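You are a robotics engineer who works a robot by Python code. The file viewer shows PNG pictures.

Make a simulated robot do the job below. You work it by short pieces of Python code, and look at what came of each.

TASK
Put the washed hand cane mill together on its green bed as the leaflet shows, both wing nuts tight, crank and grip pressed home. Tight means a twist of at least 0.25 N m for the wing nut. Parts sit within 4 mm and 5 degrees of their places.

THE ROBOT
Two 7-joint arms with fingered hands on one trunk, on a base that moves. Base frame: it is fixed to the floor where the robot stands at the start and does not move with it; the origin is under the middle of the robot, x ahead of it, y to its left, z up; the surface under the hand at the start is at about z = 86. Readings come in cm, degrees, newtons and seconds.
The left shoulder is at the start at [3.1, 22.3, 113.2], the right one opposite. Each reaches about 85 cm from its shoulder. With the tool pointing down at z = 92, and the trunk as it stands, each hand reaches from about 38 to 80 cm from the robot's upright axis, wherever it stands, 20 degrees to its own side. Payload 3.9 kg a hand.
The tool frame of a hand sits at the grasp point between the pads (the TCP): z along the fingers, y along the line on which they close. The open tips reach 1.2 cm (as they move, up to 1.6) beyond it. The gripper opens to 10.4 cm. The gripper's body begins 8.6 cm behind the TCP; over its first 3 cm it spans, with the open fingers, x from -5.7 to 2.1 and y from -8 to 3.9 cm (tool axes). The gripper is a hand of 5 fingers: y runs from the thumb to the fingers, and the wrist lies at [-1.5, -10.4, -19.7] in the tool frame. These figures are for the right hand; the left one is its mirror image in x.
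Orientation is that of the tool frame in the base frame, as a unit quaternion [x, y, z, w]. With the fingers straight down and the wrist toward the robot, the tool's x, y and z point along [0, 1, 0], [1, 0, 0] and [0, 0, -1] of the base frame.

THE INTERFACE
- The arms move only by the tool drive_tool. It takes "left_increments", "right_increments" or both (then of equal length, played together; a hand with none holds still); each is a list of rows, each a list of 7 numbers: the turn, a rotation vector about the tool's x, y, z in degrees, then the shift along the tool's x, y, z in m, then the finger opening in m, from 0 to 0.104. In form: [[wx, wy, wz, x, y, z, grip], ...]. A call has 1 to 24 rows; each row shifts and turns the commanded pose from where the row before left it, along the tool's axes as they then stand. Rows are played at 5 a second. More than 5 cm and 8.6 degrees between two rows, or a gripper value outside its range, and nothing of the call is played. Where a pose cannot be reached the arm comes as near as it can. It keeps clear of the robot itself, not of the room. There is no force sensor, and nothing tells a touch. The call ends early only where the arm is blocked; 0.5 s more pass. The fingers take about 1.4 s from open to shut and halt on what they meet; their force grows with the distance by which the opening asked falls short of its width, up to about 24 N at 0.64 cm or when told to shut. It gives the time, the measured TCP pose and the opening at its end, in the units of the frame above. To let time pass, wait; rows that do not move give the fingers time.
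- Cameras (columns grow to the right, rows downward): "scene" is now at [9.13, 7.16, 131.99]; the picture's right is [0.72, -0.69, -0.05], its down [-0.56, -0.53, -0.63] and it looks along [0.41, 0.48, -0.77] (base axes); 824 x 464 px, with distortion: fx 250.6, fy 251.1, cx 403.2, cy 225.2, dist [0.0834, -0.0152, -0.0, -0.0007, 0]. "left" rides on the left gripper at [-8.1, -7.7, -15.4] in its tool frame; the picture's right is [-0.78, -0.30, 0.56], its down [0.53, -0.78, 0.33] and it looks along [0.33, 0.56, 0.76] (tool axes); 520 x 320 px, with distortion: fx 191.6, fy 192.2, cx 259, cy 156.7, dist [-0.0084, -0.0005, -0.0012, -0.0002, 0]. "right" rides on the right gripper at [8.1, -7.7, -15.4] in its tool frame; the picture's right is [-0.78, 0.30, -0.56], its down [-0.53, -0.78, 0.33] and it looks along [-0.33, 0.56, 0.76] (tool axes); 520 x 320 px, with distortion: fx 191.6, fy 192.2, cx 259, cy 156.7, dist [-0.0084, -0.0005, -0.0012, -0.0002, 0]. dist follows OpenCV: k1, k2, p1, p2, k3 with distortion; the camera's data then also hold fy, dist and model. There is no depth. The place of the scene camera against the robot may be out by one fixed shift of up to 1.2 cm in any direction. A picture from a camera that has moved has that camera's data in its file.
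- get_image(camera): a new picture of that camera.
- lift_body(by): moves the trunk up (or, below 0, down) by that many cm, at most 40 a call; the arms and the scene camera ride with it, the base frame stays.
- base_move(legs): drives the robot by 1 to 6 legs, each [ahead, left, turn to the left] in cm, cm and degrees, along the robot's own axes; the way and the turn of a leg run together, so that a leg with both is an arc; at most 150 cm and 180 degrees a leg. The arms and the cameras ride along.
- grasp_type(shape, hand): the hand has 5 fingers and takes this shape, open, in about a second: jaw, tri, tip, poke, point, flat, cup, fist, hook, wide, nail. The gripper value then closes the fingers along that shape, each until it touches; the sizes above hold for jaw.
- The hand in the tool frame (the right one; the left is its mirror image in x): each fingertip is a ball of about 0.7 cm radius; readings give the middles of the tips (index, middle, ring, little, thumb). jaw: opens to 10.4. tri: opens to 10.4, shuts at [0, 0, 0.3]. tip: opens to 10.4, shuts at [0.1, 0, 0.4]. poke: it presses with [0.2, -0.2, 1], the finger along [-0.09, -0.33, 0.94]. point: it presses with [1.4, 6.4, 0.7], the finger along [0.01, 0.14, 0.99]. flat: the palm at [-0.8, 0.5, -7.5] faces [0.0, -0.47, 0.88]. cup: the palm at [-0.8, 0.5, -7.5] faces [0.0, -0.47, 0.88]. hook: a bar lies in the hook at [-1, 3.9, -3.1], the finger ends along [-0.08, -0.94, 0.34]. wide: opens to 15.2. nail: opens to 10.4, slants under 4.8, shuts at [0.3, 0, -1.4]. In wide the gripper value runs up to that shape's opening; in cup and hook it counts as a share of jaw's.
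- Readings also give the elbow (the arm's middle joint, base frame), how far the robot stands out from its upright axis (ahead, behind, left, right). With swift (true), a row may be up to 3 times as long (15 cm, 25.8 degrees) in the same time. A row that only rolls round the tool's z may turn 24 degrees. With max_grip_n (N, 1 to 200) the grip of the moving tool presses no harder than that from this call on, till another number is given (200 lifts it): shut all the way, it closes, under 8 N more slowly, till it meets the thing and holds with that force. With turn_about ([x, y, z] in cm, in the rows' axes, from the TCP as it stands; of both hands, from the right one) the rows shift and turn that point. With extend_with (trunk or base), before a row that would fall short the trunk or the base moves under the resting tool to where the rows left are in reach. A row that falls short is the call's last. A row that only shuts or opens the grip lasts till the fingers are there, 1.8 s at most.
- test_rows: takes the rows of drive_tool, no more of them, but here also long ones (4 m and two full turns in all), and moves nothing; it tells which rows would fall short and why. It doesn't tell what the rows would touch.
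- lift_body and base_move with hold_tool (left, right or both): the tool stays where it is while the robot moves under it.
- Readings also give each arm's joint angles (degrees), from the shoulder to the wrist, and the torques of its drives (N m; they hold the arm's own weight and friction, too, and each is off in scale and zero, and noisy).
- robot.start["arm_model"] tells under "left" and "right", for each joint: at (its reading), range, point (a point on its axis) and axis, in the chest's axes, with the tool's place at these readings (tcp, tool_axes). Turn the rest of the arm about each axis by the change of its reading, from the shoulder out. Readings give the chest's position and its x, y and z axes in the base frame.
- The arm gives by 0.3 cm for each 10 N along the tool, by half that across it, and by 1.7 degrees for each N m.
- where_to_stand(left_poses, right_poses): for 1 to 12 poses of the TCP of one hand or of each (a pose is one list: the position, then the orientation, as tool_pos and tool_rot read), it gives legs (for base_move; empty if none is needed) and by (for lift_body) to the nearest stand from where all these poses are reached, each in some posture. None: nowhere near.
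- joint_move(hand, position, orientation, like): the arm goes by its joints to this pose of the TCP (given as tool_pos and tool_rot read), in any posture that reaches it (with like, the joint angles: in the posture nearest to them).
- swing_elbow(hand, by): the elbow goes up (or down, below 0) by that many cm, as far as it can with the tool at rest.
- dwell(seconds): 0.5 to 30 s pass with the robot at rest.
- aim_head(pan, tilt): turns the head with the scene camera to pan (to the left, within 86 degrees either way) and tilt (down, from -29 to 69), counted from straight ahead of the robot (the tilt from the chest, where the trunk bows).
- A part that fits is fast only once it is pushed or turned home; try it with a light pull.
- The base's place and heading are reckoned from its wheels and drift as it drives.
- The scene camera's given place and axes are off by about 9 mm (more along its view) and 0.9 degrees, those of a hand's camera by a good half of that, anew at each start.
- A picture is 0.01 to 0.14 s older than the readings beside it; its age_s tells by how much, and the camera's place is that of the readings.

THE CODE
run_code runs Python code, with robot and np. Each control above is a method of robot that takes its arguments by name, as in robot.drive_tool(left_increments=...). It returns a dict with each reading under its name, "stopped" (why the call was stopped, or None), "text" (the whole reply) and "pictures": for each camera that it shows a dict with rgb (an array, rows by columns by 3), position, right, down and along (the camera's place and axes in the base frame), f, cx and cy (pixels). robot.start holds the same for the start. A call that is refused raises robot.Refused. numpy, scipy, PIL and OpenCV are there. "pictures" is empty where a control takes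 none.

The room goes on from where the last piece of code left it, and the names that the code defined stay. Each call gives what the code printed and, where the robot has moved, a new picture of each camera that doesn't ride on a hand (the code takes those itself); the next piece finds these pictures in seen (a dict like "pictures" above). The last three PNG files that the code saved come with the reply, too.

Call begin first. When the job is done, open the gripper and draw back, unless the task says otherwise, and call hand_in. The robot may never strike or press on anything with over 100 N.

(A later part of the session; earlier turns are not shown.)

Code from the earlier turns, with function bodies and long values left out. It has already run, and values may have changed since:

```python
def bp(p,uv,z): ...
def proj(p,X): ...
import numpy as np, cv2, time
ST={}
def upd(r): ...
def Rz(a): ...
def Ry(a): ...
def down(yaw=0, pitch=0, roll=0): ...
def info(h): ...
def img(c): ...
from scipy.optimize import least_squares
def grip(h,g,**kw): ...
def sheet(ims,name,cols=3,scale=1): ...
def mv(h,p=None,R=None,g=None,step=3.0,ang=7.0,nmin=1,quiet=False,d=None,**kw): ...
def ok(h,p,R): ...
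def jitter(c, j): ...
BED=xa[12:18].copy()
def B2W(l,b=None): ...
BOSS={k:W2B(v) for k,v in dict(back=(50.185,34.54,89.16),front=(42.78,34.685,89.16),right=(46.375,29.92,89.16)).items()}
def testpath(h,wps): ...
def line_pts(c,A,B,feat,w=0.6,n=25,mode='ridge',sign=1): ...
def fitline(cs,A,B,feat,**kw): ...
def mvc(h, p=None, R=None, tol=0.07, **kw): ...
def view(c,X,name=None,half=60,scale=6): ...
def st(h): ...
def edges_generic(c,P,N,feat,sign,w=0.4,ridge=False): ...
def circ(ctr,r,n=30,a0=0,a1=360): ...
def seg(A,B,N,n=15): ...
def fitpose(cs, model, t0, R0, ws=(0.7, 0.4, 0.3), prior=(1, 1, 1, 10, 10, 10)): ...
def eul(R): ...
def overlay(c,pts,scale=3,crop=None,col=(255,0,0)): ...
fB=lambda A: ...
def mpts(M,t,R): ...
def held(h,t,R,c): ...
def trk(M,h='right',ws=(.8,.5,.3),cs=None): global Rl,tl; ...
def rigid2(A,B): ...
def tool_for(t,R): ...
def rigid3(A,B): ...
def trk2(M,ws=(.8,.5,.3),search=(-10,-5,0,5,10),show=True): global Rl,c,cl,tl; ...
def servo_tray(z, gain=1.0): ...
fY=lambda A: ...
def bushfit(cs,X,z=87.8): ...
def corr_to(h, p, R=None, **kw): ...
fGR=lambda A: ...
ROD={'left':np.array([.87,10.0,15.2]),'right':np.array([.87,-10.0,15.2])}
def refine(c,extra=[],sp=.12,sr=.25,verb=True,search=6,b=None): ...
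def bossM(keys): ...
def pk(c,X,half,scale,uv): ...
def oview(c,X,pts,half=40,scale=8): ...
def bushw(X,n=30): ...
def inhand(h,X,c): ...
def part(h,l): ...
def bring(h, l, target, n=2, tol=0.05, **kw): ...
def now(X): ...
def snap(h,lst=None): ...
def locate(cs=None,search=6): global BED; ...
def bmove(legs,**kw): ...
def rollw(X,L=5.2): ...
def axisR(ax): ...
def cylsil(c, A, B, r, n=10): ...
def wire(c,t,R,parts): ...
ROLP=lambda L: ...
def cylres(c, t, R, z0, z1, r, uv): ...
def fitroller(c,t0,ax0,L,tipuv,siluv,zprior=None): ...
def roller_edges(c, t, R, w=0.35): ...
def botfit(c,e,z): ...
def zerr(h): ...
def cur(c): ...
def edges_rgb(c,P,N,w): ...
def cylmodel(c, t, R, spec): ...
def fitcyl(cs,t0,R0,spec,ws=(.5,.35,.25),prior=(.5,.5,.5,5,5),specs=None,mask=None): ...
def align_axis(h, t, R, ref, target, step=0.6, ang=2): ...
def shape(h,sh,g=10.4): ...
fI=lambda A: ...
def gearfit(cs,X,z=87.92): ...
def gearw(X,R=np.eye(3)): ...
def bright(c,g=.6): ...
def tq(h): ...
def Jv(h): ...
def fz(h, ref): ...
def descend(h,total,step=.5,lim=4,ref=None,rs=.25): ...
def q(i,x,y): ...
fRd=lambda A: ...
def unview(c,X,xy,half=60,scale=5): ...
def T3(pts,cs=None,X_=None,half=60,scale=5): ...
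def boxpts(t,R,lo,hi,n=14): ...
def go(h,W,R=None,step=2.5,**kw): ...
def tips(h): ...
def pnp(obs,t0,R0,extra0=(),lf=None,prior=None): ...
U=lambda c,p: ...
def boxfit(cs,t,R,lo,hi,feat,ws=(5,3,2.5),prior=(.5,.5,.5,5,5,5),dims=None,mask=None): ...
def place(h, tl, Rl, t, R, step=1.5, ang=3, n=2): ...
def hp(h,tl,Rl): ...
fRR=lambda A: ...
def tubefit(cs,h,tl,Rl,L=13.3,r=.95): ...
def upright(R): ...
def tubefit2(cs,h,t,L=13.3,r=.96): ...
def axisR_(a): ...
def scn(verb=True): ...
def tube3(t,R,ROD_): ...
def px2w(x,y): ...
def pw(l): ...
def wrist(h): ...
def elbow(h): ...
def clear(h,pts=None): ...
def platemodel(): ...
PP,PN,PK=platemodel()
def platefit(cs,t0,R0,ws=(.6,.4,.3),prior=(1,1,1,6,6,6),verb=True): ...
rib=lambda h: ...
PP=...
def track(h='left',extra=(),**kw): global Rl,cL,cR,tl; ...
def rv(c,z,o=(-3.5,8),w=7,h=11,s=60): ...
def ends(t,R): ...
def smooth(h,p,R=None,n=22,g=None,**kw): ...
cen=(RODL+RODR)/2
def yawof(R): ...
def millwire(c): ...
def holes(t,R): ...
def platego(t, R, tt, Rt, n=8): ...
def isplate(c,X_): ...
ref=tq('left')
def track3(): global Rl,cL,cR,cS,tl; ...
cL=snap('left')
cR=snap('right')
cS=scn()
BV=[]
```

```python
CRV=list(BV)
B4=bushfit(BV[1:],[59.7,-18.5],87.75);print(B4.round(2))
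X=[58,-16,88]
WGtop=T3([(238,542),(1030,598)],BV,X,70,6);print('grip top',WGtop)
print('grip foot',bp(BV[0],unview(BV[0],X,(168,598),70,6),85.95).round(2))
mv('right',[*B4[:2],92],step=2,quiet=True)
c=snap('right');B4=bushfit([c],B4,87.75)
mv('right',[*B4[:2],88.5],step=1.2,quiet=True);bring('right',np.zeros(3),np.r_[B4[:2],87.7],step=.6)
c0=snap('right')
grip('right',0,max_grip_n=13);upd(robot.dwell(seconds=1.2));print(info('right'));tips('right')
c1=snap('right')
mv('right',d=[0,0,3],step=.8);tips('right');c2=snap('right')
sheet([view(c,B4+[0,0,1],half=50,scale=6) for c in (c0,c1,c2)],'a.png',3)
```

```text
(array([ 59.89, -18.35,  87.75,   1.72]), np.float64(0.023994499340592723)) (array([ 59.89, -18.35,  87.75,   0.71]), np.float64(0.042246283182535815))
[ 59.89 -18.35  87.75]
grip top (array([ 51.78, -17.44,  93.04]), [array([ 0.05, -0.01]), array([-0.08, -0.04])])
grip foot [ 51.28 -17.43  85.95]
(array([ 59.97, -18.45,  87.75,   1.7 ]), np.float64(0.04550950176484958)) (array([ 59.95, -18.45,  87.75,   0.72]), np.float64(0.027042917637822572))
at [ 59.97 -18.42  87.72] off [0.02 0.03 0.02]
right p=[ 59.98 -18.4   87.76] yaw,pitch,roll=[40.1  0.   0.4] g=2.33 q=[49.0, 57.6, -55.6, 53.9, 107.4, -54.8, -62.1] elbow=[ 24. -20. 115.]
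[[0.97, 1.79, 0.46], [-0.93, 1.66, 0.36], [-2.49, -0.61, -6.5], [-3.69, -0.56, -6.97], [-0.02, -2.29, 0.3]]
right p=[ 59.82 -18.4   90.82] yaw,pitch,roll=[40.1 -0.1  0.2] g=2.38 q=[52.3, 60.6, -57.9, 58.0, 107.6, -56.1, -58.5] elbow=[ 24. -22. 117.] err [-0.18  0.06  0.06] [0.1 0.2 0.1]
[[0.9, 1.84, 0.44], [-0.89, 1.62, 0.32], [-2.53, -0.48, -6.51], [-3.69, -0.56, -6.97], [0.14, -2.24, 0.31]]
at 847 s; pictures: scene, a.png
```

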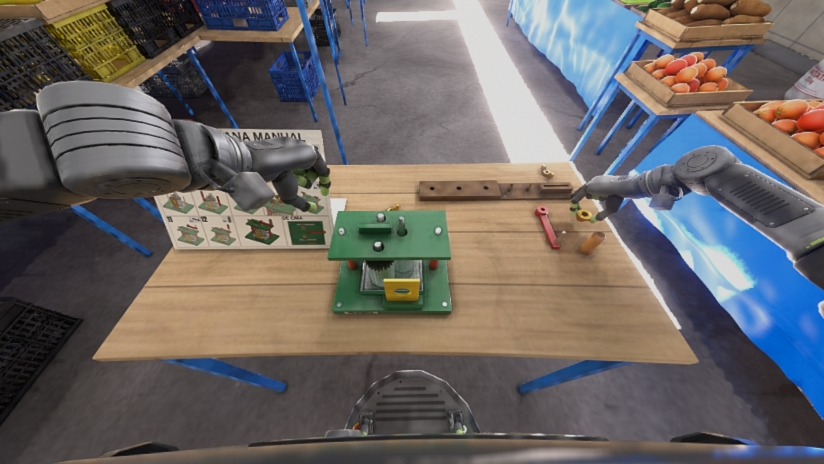

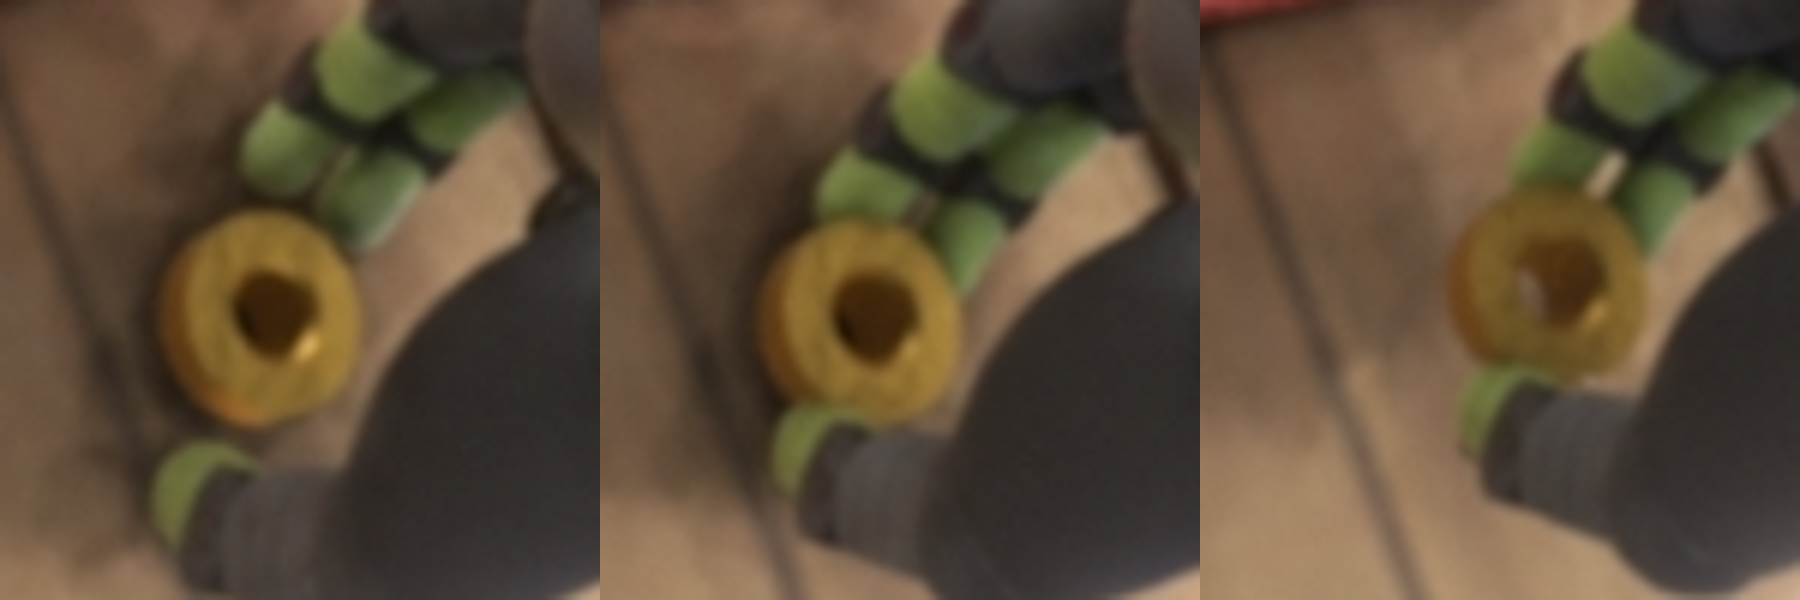

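```python
Pf,Pb,Pr=[np.r_[B2W(BOSS[k])[:2],102.05] for k in ('front','back','right')]
go('left',[([48,52,114],down(-55,25)),([53,52,111],down(-75,42))],step=4)
mv('right',d=[0,0,8],step=2,quiet=True)
go('right',[([58,-10,112],down(40,0)),([50,15,114],down(55,0)),([43.5,31,113],down(80,0)),([*Pf[:2],108],down(80,0))],step=3.5)
tips('right')
cR=snap('right');cL=snap('left');cS=scn();print(cL['position'].round(1))
sheet([view(c,Pf+[0,0,3],half=50,scale=6) for c in (cR,cL,cS)],'a.png',3)
```

```text
4 every row is in reach
left p=[ 52.97  52.01 110.89] yaw,pitch,roll=[-74.9  42.2   0.1] g=2.21 q=[67.8, 71.0, -75.8, 92.3, 164.0, -54.1, -90.4] elbow=[ 20.  81. 122.]
7 every row is in reach
right p=[ 42.52  34.75 108.24] yaw,pitch,roll=[80.4  0.1  0.3] g=2.3 q=[75.8, 23.8, -71.5, 113.9, 78.4, -69.6, 7.4] elbow=[ 39.  -5. 120.]
[[0.83, 1.68, 0.37], [-0.92, 1.6, 0.43], [-2.53, -0.48, -6.51], [-3.69, -0.56, -6.97], [0.0, -2.33, 0.28]]
 refine scene 2 screws [-0.15  0.15 -0.68  1.46  0.28 -0.87] res [0.4 0.3]
[ 41.2  65.5 117.2]
at 858 s; pictures: scene, a.png
```

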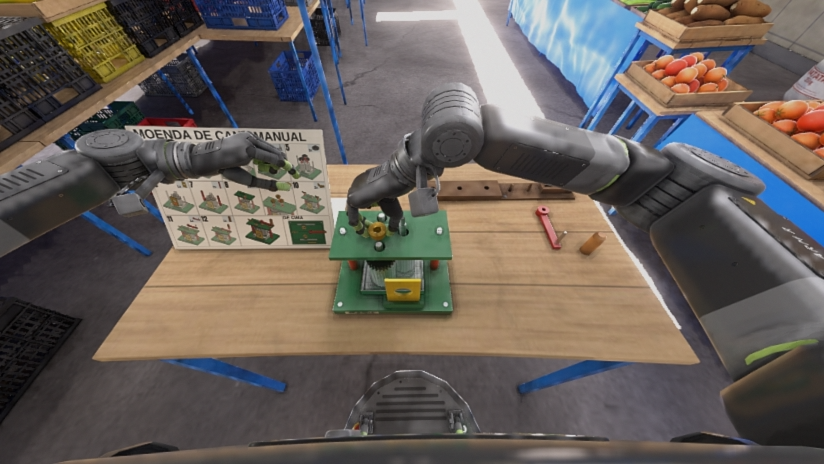

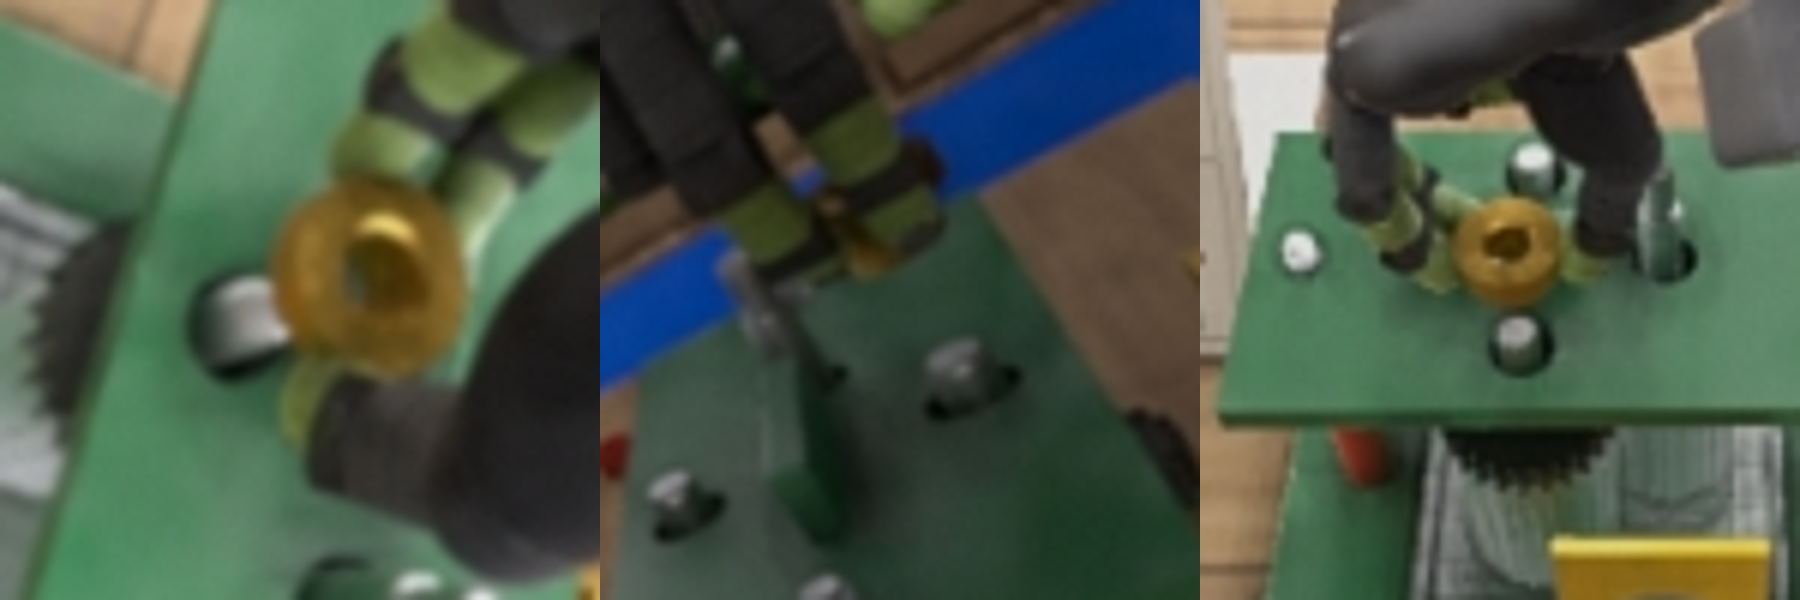

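```python
def TP():
    a,b=B2W(ROD['left']),B2W(ROD['right']);return np.r_[((a+b)/2)[:2],102.05],Rz(BED[3])
def reg(c,verb=True,sp=.15,sr=.3,ws=(.5,.3,.2),skip=()):
    if c['h']=='scene' and 'jit' not in c: pass
    t,R=TP();x=np.zeros(6);c2=c
    if c['h']=='scene': sp,sr=.5,.6
    for w in ws:
        Pw=PP@R.T+t;Nw=PN@R.T
        good,uv=edges_rgb(c2,Pw,Nw,w);good=good&isplate(c2,Pw-(w+.15)*Nw)&(PK>=5)
        a=proj(c2,Pw[good]);tg=proj(c2,Pw[good]+.05*np.cross(Nw[good],R[:,2]))-a;tg/=np.linalg.norm(tg,axis=1)[:,None];n=np.c_[-tg[:,1],tg[:,0]]
        f=least_squares(lambda x:np.r_[((proj(jitter(c,x),Pw[good])-uv[good])*n).sum(1),.7*x/[sp,sp,sp,sr,sr,sr]],x,loss='cauchy',f_scale=.4);x=f.x;c2=jitter(c,x)
    if verb: print(' reg',c['h'],good.sum(),np.bincount(PK[good],minlength=9)[5:],x.round(2),np.median(np.abs(f.fun[:-6])).round(2))
    return c2
BS=[('top',0,.68),('far',0,1.6),('near',-.85,1.6)]
def bushpose(cs,t,R=np.eye(3)):
    t,R,qq=fitcyl(cs,t,R,BS,ws=(.45,.3,.2),prior=(.5,.5,.2,4,4));print('bush',t.round(2),R[:,2].round(3),qq);return t,R
cRr,cSr_=reg(cR),reg(cS)
t,R=bushpose([cRr,cSr_],cR['tp']+[0,-.15,0.0])
ts,Rs,qq=fitcyl([cRr,cSr_],Pf+[0,0,1.4],np.eye(3),None,specs=[[('sil',-1.2,-.3,.6)],[('sil',-1.2,-.3,.6),('far',0,.5)]],prior=(.2,.2,.2,.1,.1));print('shaft',ts.round(2),qq,'hole',Pf.round(2))
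sheet([oview(c,Pf+[0,0,3],[wire(c,t,R,[(-.85,0,1.6),(-1.9,0,.66)]),wire(c,ts,np.eye(3),[(-1.4,0,.6)]),circ(Pf,1.05)[0]],half=40,scale=11) for c in (cRr,cSr_)],'a.png',2)
```

```text
reg right 50 [27 15  8  0] [ 0.1  -0.04  0.02 -0.14 -0.05 -1.05] 0.38
 reg scene 77 [30 15 16 16] [-0.79  0.13 -0.21  0.   -0.57  0.04] 0.13
bush [ 42.46  34.61 108.28] [-0.14 -0.08  0.99] ([50, 50], np.float64(0.37))
shaft [ 42.51  34.84 103.48] ([8, 17], np.float64(0.24)) hole [ 42.68  34.75 102.05]
at 858 s; pictures: a.png
```

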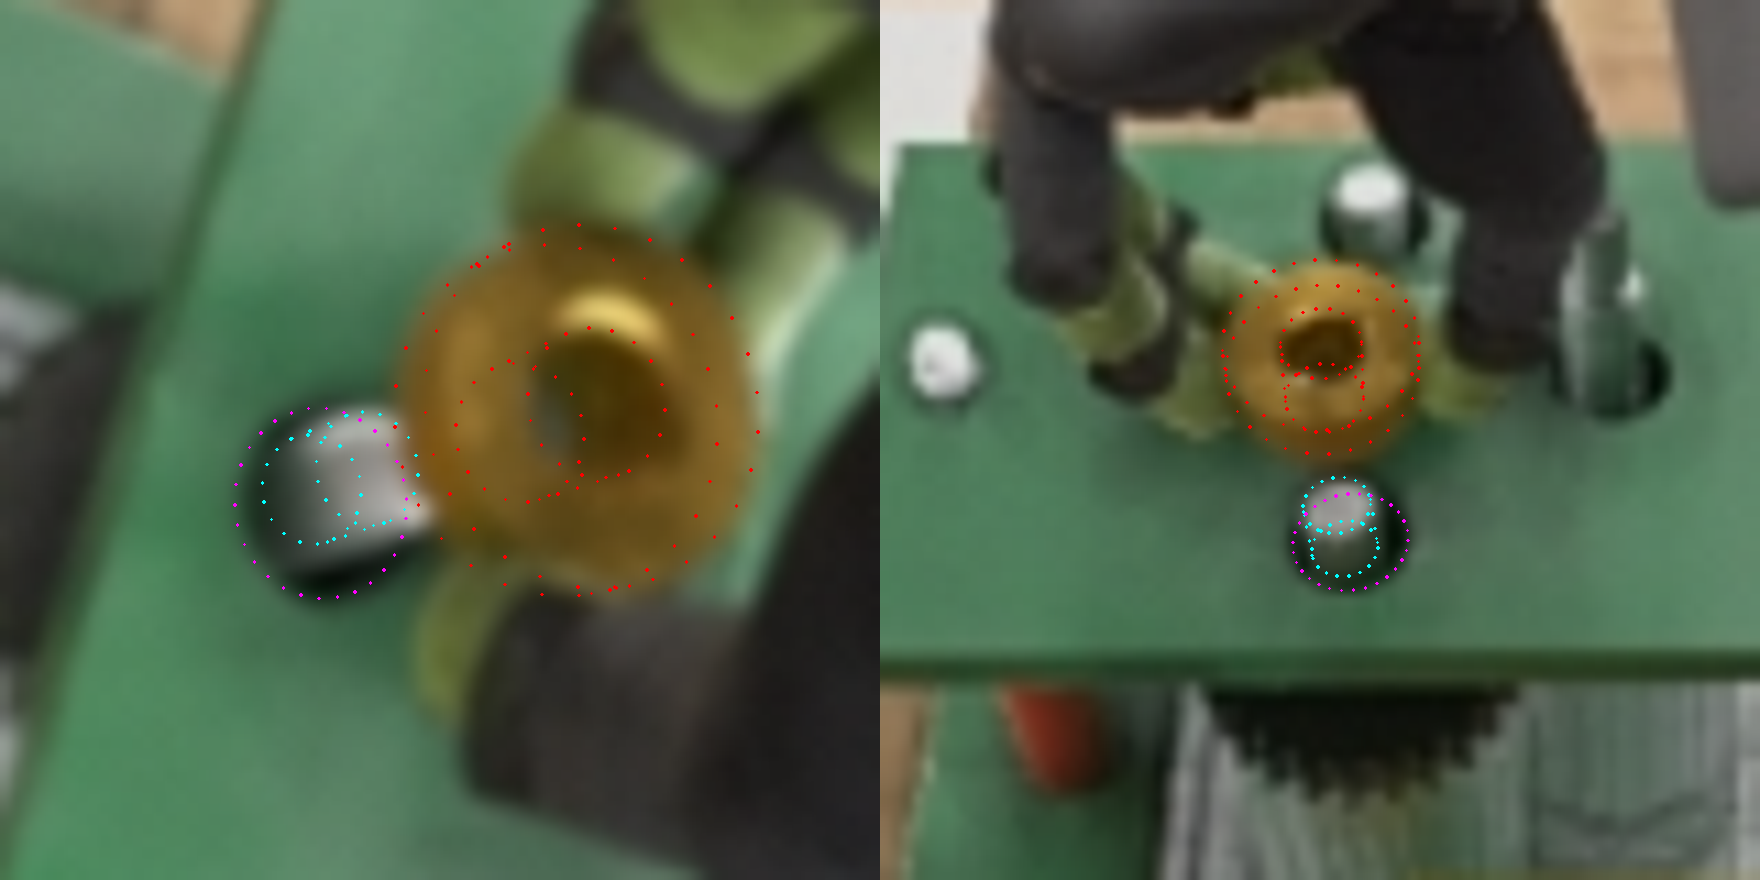

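```python
ims=[]
for c in (c0,c1,c2,cR):
    tt,RR=bushpose([c],c['tp']+c['tR']@[0,-.15,0]);print('   in tool',(c['tR'].T@(tt-c['tp'])).round(2),(c['tR'].T@RR[:,2]).round(3))
    uv=np.array([271,197]);uv=proj(c,c['tp']).round().astype(int)
    ims.append(bright(view(c,c['tp'],half=26,scale=8.5)) if False else view(c,c['tp'],half=26,scale=8.5))
sheet(ims,'a.png',4)
```

```text
bush [ 59.64 -18.35  88.29] [-0.07 -0.    1.  ] ([50], np.float64(0.23))
   in tool [ 0.27 -0.21 -0.57] [ 0.05 -0.06 -1.  ]
bush [ 59.56 -18.42  88.4 ] [-0.05 -0.01  1.  ] ([50], np.float64(0.28))
   in tool [ 0.26 -0.34 -0.64] [ 0.03 -0.04 -1.  ]
bush [ 59.69 -18.34  91.26] [0.02 0.05 1.  ] ([50], np.float64(0.56))
   in tool [ 0.13 -0.06 -0.44] [ 0.03  0.05 -1.  ]
bush [ 42.27  34.57 108.53] [-0.07 -0.05  1.  ] ([50], np.float64(0.35))
   in tool [ 0.22 -0.22 -0.28] [ 0.07 -0.06 -1.  ]
at 858 s; pictures: a.png
```

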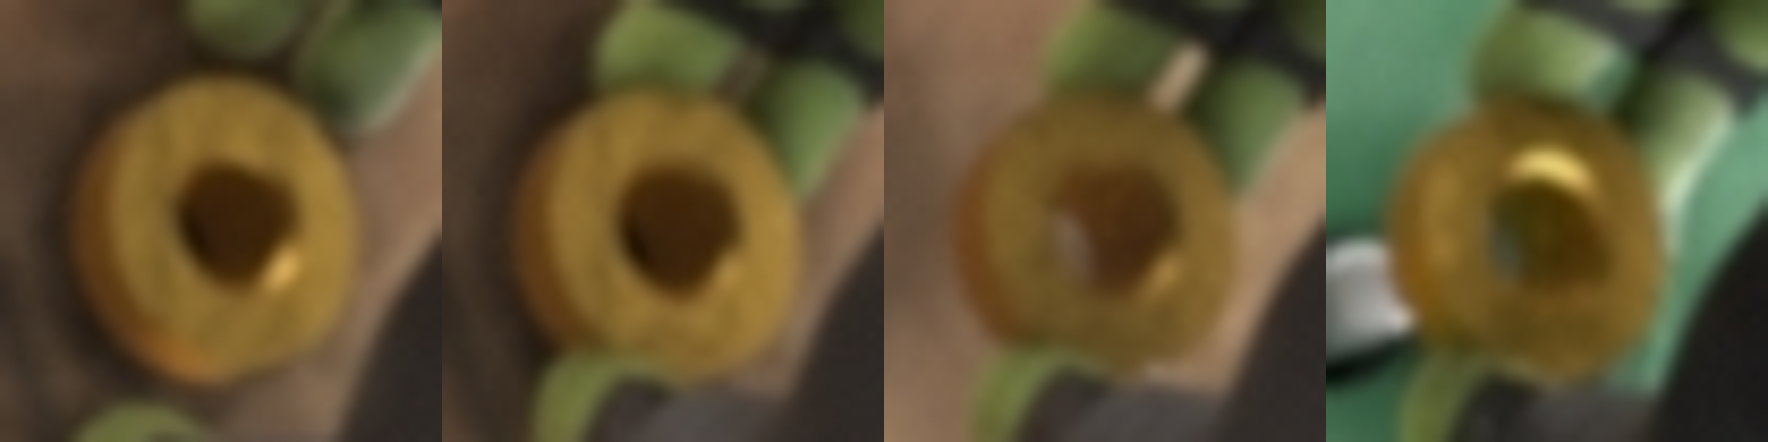

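```python
def bushpos(cs,t,verb=True):
    t,R,qq=fitcyl(cs,t,np.eye(3),[('top',0,.69),('far',0,1.66),('near',-.85,1.66)],ws=(.4,.28,.2),prior=(.5,.5,.05,.05,.05))
    if verb: print('bush',t.round(2),qq)
    return t
t=bushpos([cR],cR['tp']+cR['tR']@[0,-.2,-.05]);t2=bushpos([cRr],t);t3=bushpos([cSr_],t);
bl=cR['tR'].T@(t-cR['tp']);print('in hand',bl.round(2))
bring('right',bl,np.r_[Pf[:2]+[-.08,.02],105.9],step=.8,n=3)
cR=snap('right');cL=snap('left');cS=scn(False);cRr,cSr_,cLr=reg(cR),reg(cS),reg(cL)
for c in (cR,cRr,cSr_): t=bushpos([c],part('right',bl))
sheet([oview(c,Pf+[0,0,2],[wire(c,t,np.eye(3),[(-.85,0,1.6),(-1.9,0,1.0)]),circ(Pf,1.05)[0]],half=37,scale=8) for c in (cRr,cLr,cSr_)]+[oview(c,Pf+[0,0,2],[],half=37,scale=8) for c in (cRr,cLr,cSr_)],'a.png',3)
```

```text
bush [ 42.42  34.67 108.29] ([50], np.float64(0.36))
bush [ 42.57  34.67 108.28] ([50], np.float64(0.45))
bush [ 42.38  34.54 108.29] ([50], np.float64(0.26))
in hand [ 0.08 -0.1  -0.05]
at [ 42.54  34.74 105.76] off [-0.06 -0.03 -0.14]
 reg right 46 [24 14  8  0] [ 0.3   0.11 -0.44  0.56  0.02 -0.04] 0.28
 reg scene 71 [30  9 16 16] [-0.99  0.15 -0.19 -0.   -0.72  0.  ] 0.12
 reg left 52 [29 12 11  0] [ 0.18  0.41 -0.01 -0.04 -0.05 -0.11] 0.3
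bush [ 42.78  34.86 105.78] ([50], np.float64(0.36))
bush [ 42.88  34.81 105.74] ([50], np.float64(0.39))
bush [ 42.68  34.81 105.77] ([50], np.float64(0.33))
at 861 s; pictures: scene, a.png
```

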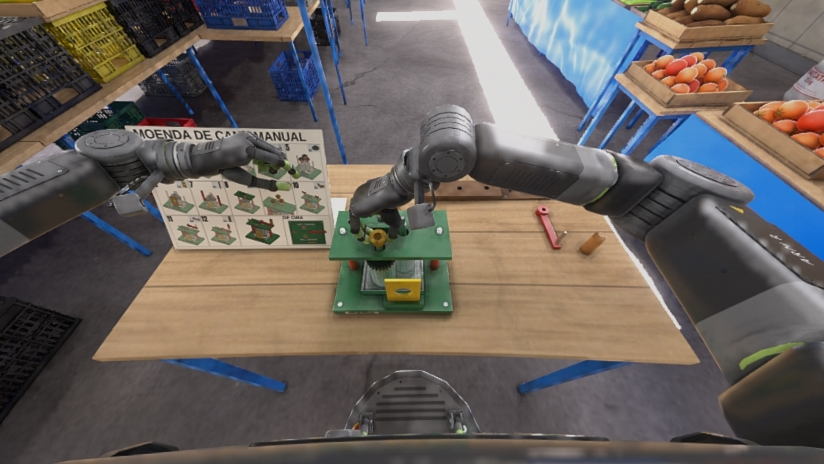

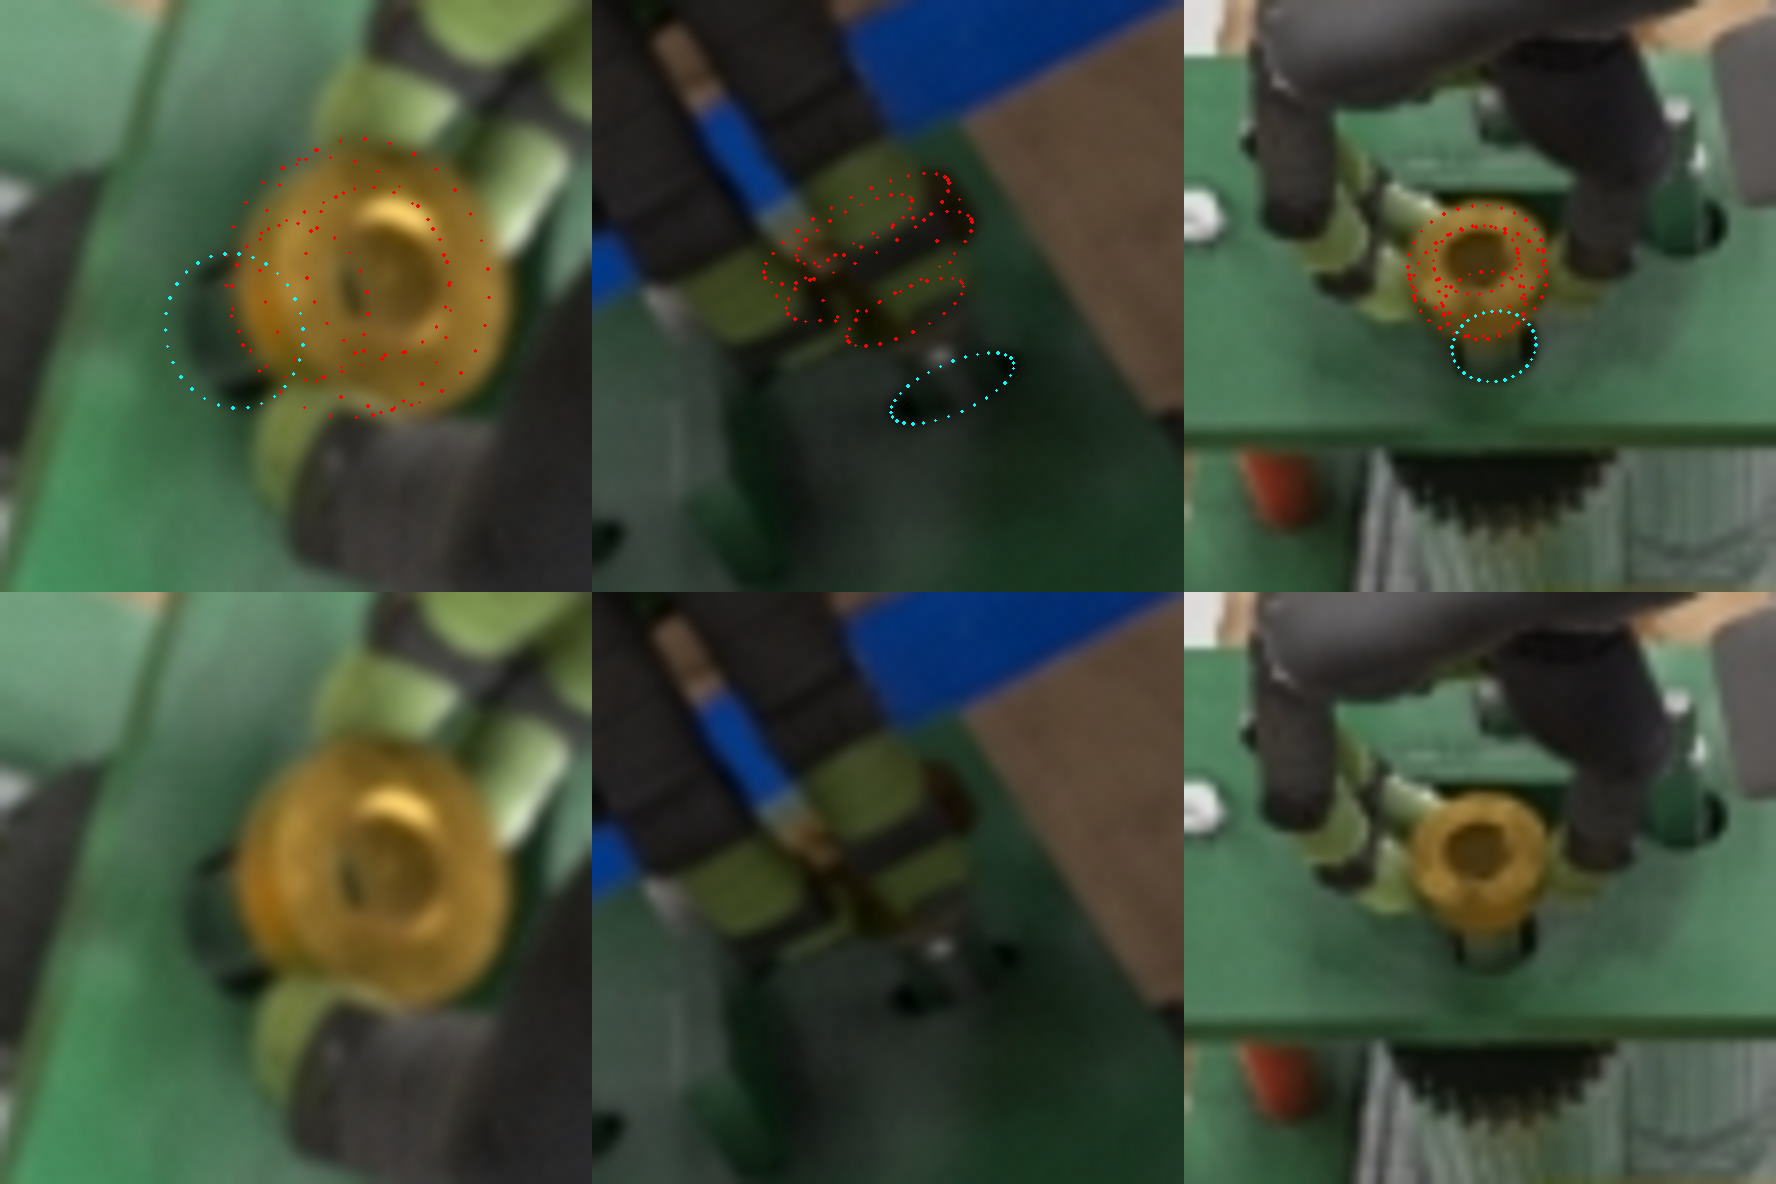

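```python
mv('right',d=[-.04,-.03,0],quiet=True)
F=descend('right',3.2,step=.3,lim=4)
cR=snap('right');cL=snap('left');cS=scn(False);tips('right')
sheet([oview(c,Pf+[0,0,1],[],half=37,scale=8) for c in (cR,cL,cS)],'a.png',3)
```

```text
z=105.49 lag=0.08 F=0.1 g=2.3
  z=105.28 lag=0.17 F=1.1 g=2.3
  z=105.02 lag=0.21 F=1.5 g=2.3
  z=104.56 lag=0.05 F=0.8 g=2.2
  z=104.21 lag=-0.00 F=0.4 g=2.18
  z=104.14 lag=0.23 F=1.0 g=2.18
  z=103.75 lag=0.14 F=1.3 g=2.18
  z=103.51 lag=0.20 F=4.2 g=2.18
[[0.83, 1.68, 0.37], [-0.78, 1.61, 0.37], [-2.53, -0.48, -6.51], [-3.69, -0.56, -6.97], [0.0, -2.33, 0.28]]
at 867 s; pictures: scene, a.png
```

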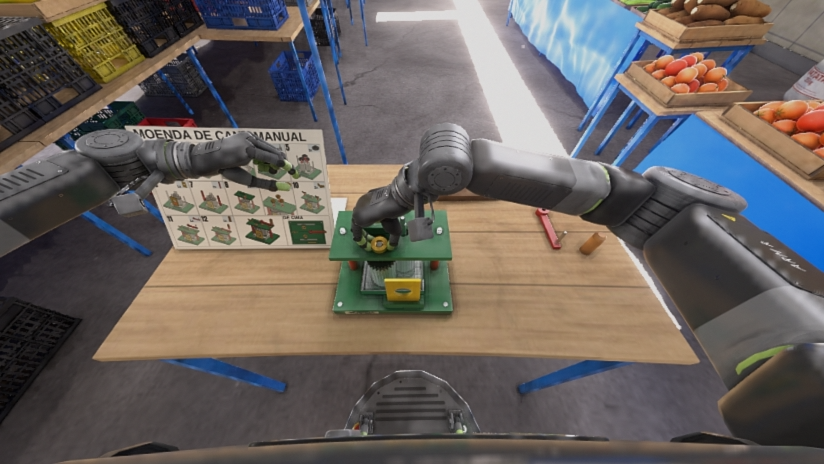

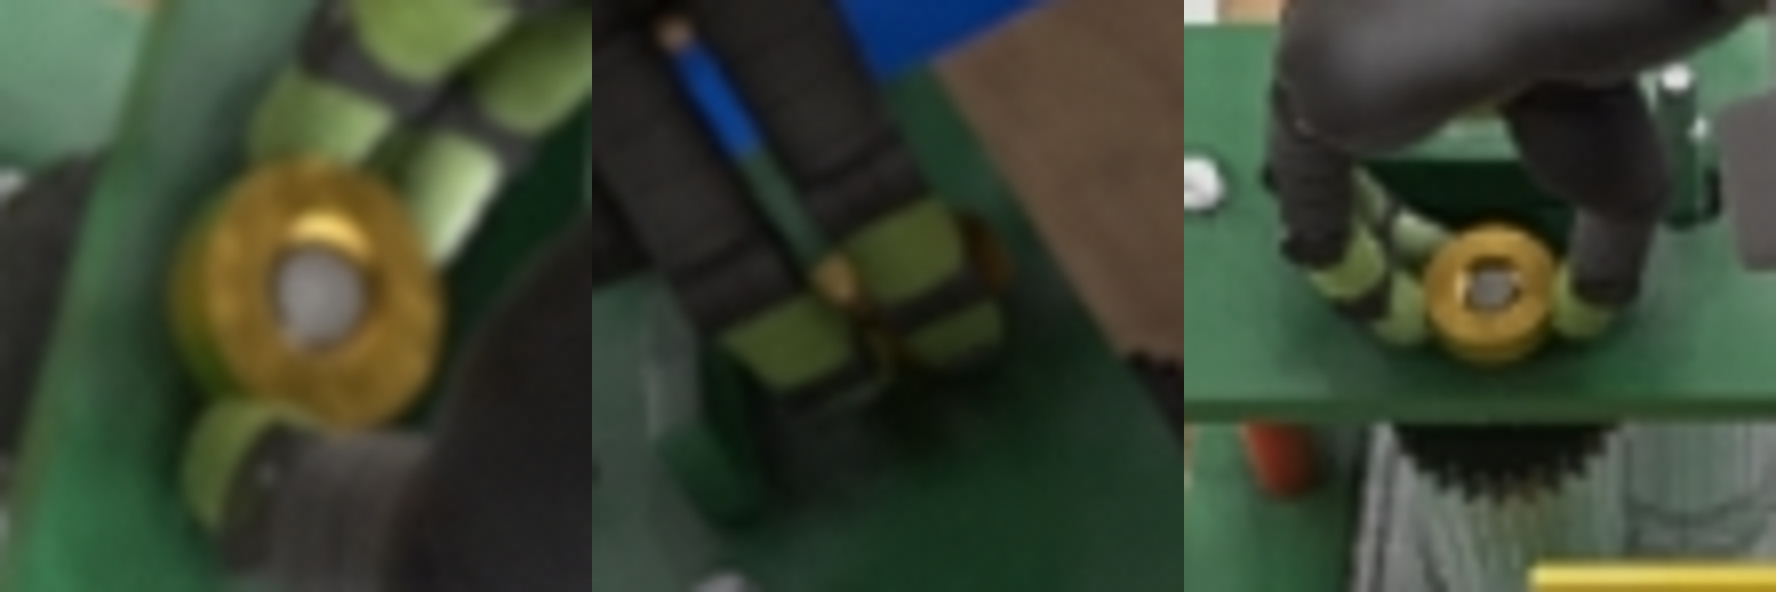

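```python
ref=tq('right')
F=descend('right',.75,step=.25,lim=6,ref=ref)
cR=snap('right');cL=snap('left');cS=scn(False);tips('right')
sheet([oview(c,Pf+[0,0,1],[],half=37,scale=8) for c in (cR,cL,cS)],'a.png',3)
```

```text
z=103.52 lag=0.26 F=2.8 g=2.18
  z=103.54 lag=0.53 F=4.2 g=2.19
  z=103.30 lag=0.54 F=6.6 g=2.24
[[0.83, 1.68, 0.37], [-0.74, 1.56, 0.3], [-2.53, -0.48, -6.51], [-3.69, -0.56, -6.97], [0.0, -2.33, 0.28]]
at 869 s; pictures: scene, a.png
```

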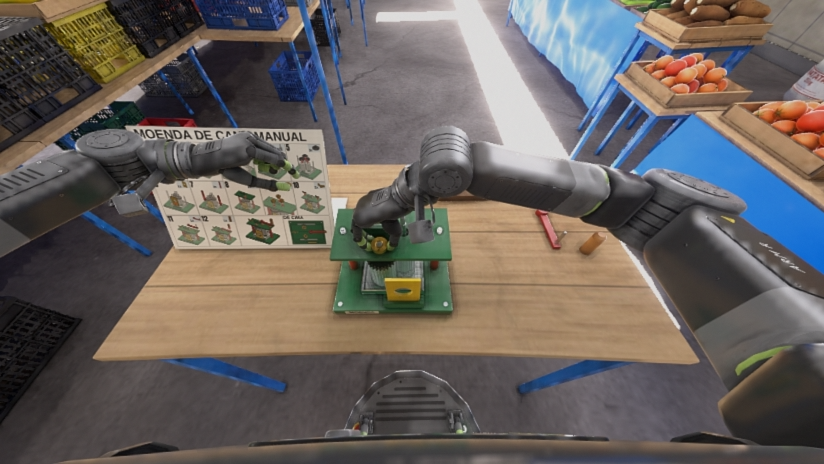

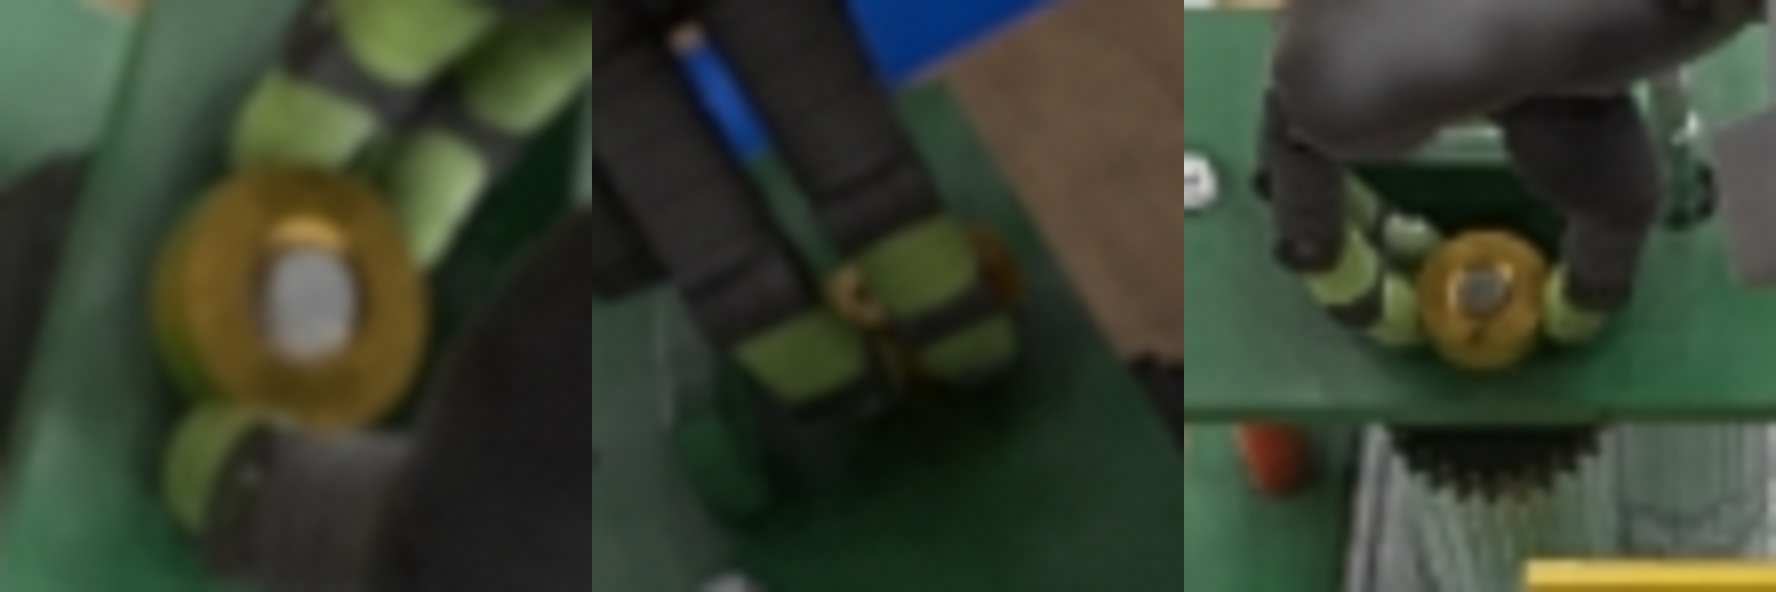

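```python
mv('right',d=[0,0,.75],step=.25)
grip('right',4.2);upd(robot.dwell(seconds=.8))
mv('right',d=[0,0,3],step=1)
cR=snap('right');cL=snap('left');cS=scn(False);cRr,cSr_,cLr=reg(cR),reg(cS),reg(cL)
t=Pf+[0,0,.9]
sheet([oview(c,Pf+[0,0,1],[wire(c,t,np.eye(3),[(-.9,0,1.6)])],half=37,scale=8) for c in (cRr,cLr,cSr_)]+[oview(c,Pf+[0,0,1],[],half=37,scale=8) for c in (cRr,cLr,cSr_)],'a.png',3)
```

```text
right p=[ 42.74  34.83 103.49] yaw,pitch,roll=[80.2  0.1  0.3] g=2.23 q=[71.3, 24.5, -75.6, 113.2, 73.3, -65.2, 5.7] elbow=[ 38.  -5. 117.] err [-0.16 -0.12  0.41] [0.2 0.3 0.3]
right p=[ 42.75  34.76 106.38] yaw,pitch,roll=[80.3  0.   0.3] g=4.11 q=[74.1, 24.1, -73.3, 113.6, 76.5, -67.7, 6.6] elbow=[ 39.  -5. 119.] err [-0.15 -0.18  0.3 ] [0.1 0.3 0.3]
 reg right 45 [24 12  9  0] [ 0.32 -0.08 -0.06 -0.01  1.72 -0.04] 0.24
 reg scene 68 [30  6 16 16] [-0.8   0.14 -0.22 -0.06 -0.59  0.05] 0.11
 reg left 56 [29 16 10  1] [ 0.04  0.26 -0.07  0.09  0.    0.09] 0.21
at 873 s; pictures: scene, a.png
```

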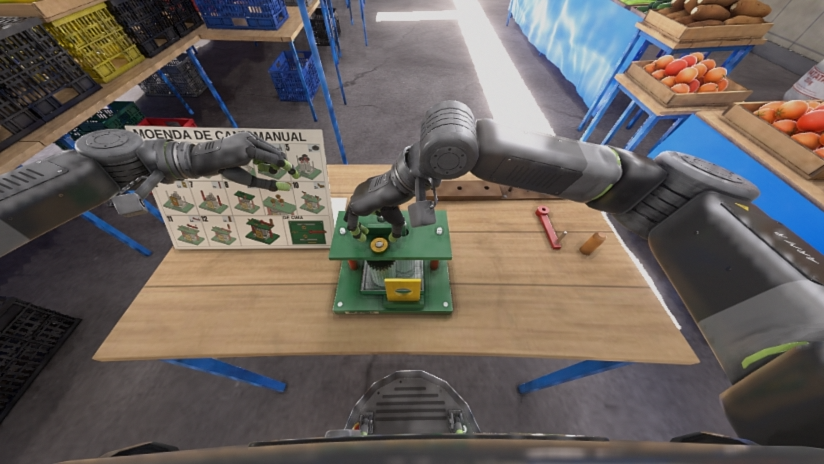

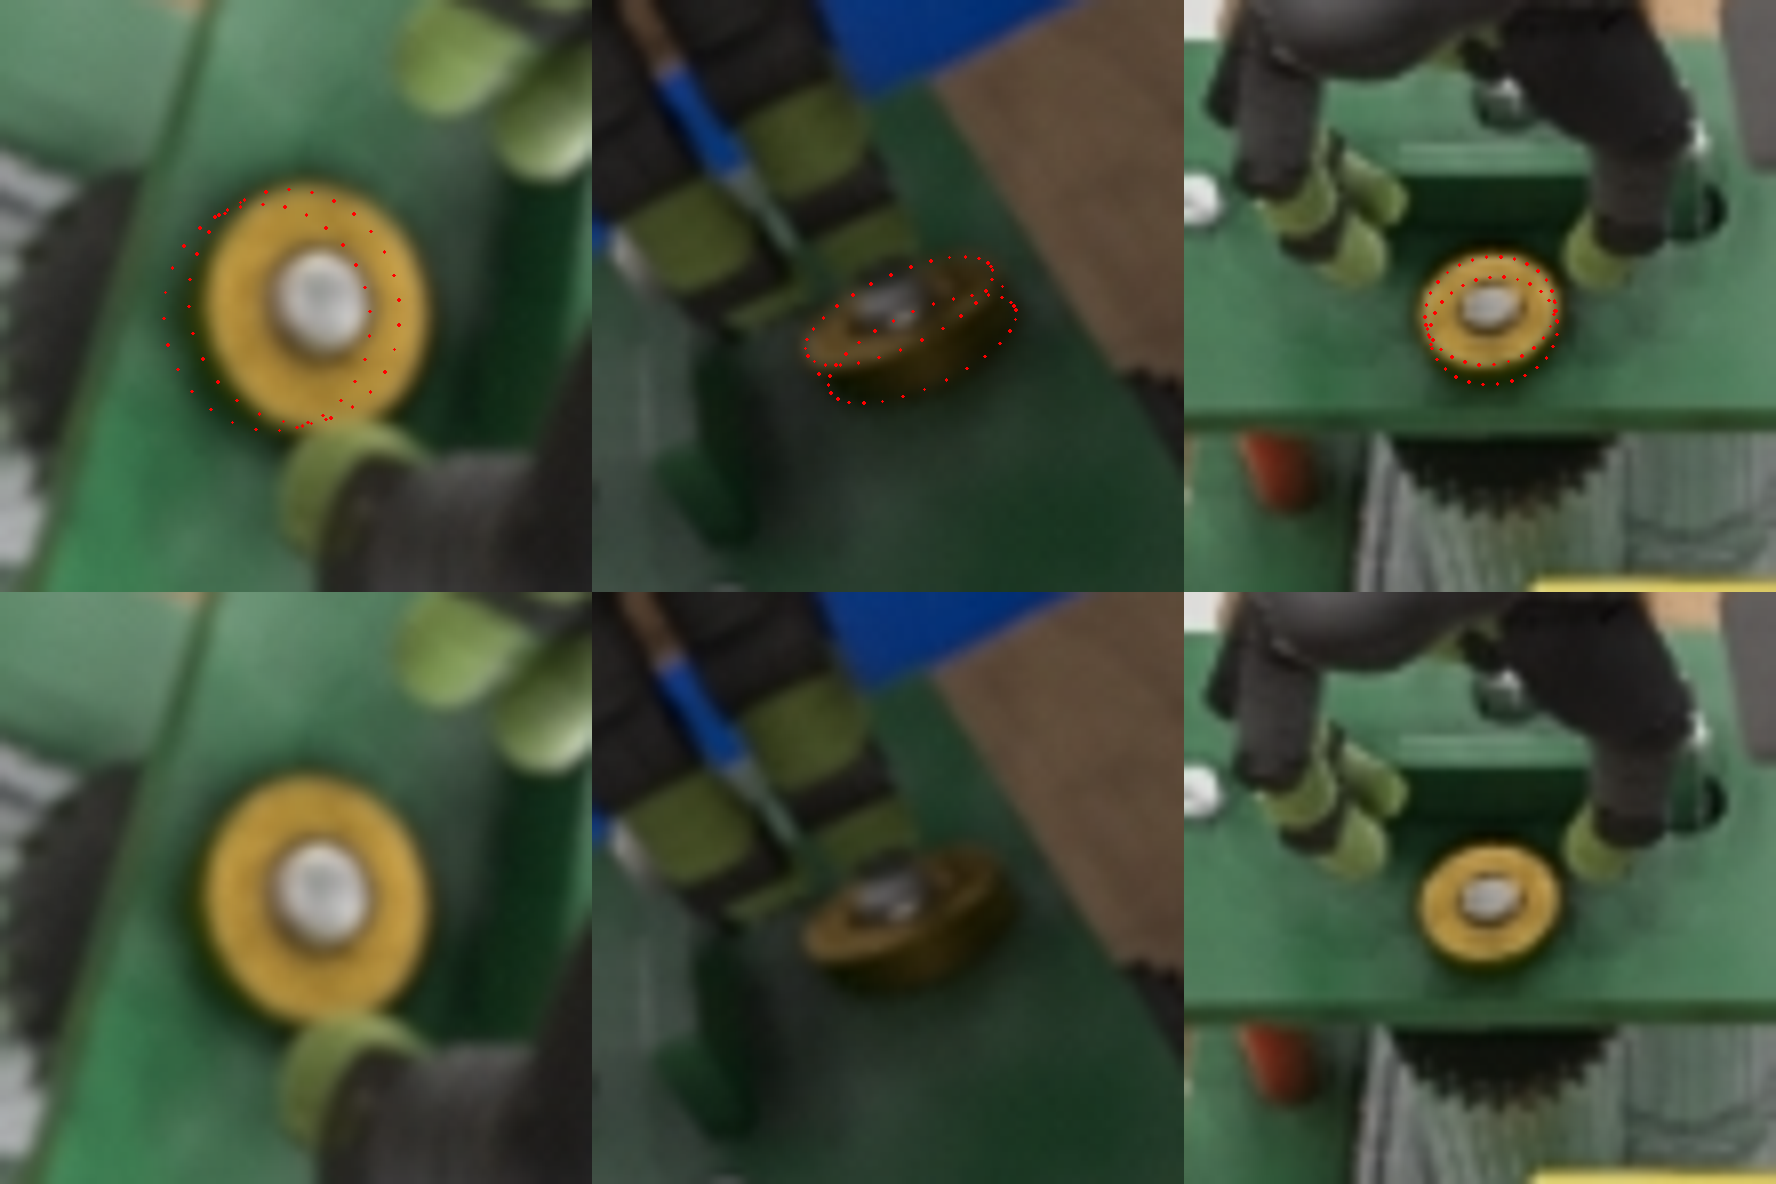

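```python
go('right',[([43,33,116],down(70,0)),([47,12,124],down(40,20))],step=4)
go('left',[([46,53,124],down(-40,20))],step=4)
FV=[]
for pan,tilt in ((0,35),(45,40),(85,45)):
    upd(robot.aim_head(pan=pan,tilt=tilt));FV.append(img('scene'))
print(ST['stands out'])
sheet(FV,'a.png',2,1.05)
```

```text
3 every row is in reach
right p=[ 46.97  11.74 124.23] yaw,pitch,roll=[40.2 19.8  0.1] g=4.11 q=[77.8, 69.0, -47.1, 130.8, 85.6, -63.9, 24.8] elbow=[ 22. -24. 125.]
2 every row is in reach
left p=[ 45.86  53.07 123.9 ] yaw,pitch,roll=[-39.8  20.3  -0.2] g=2.21 q=[91.1, 85.2, -64.7, 127.3, 101.8, -53.6, 5.7] elbow=[ 12.  83. 128.]
[44.0, 30.9, 61.7, 59.8]
at 882 s; pictures: scene, a.png
```

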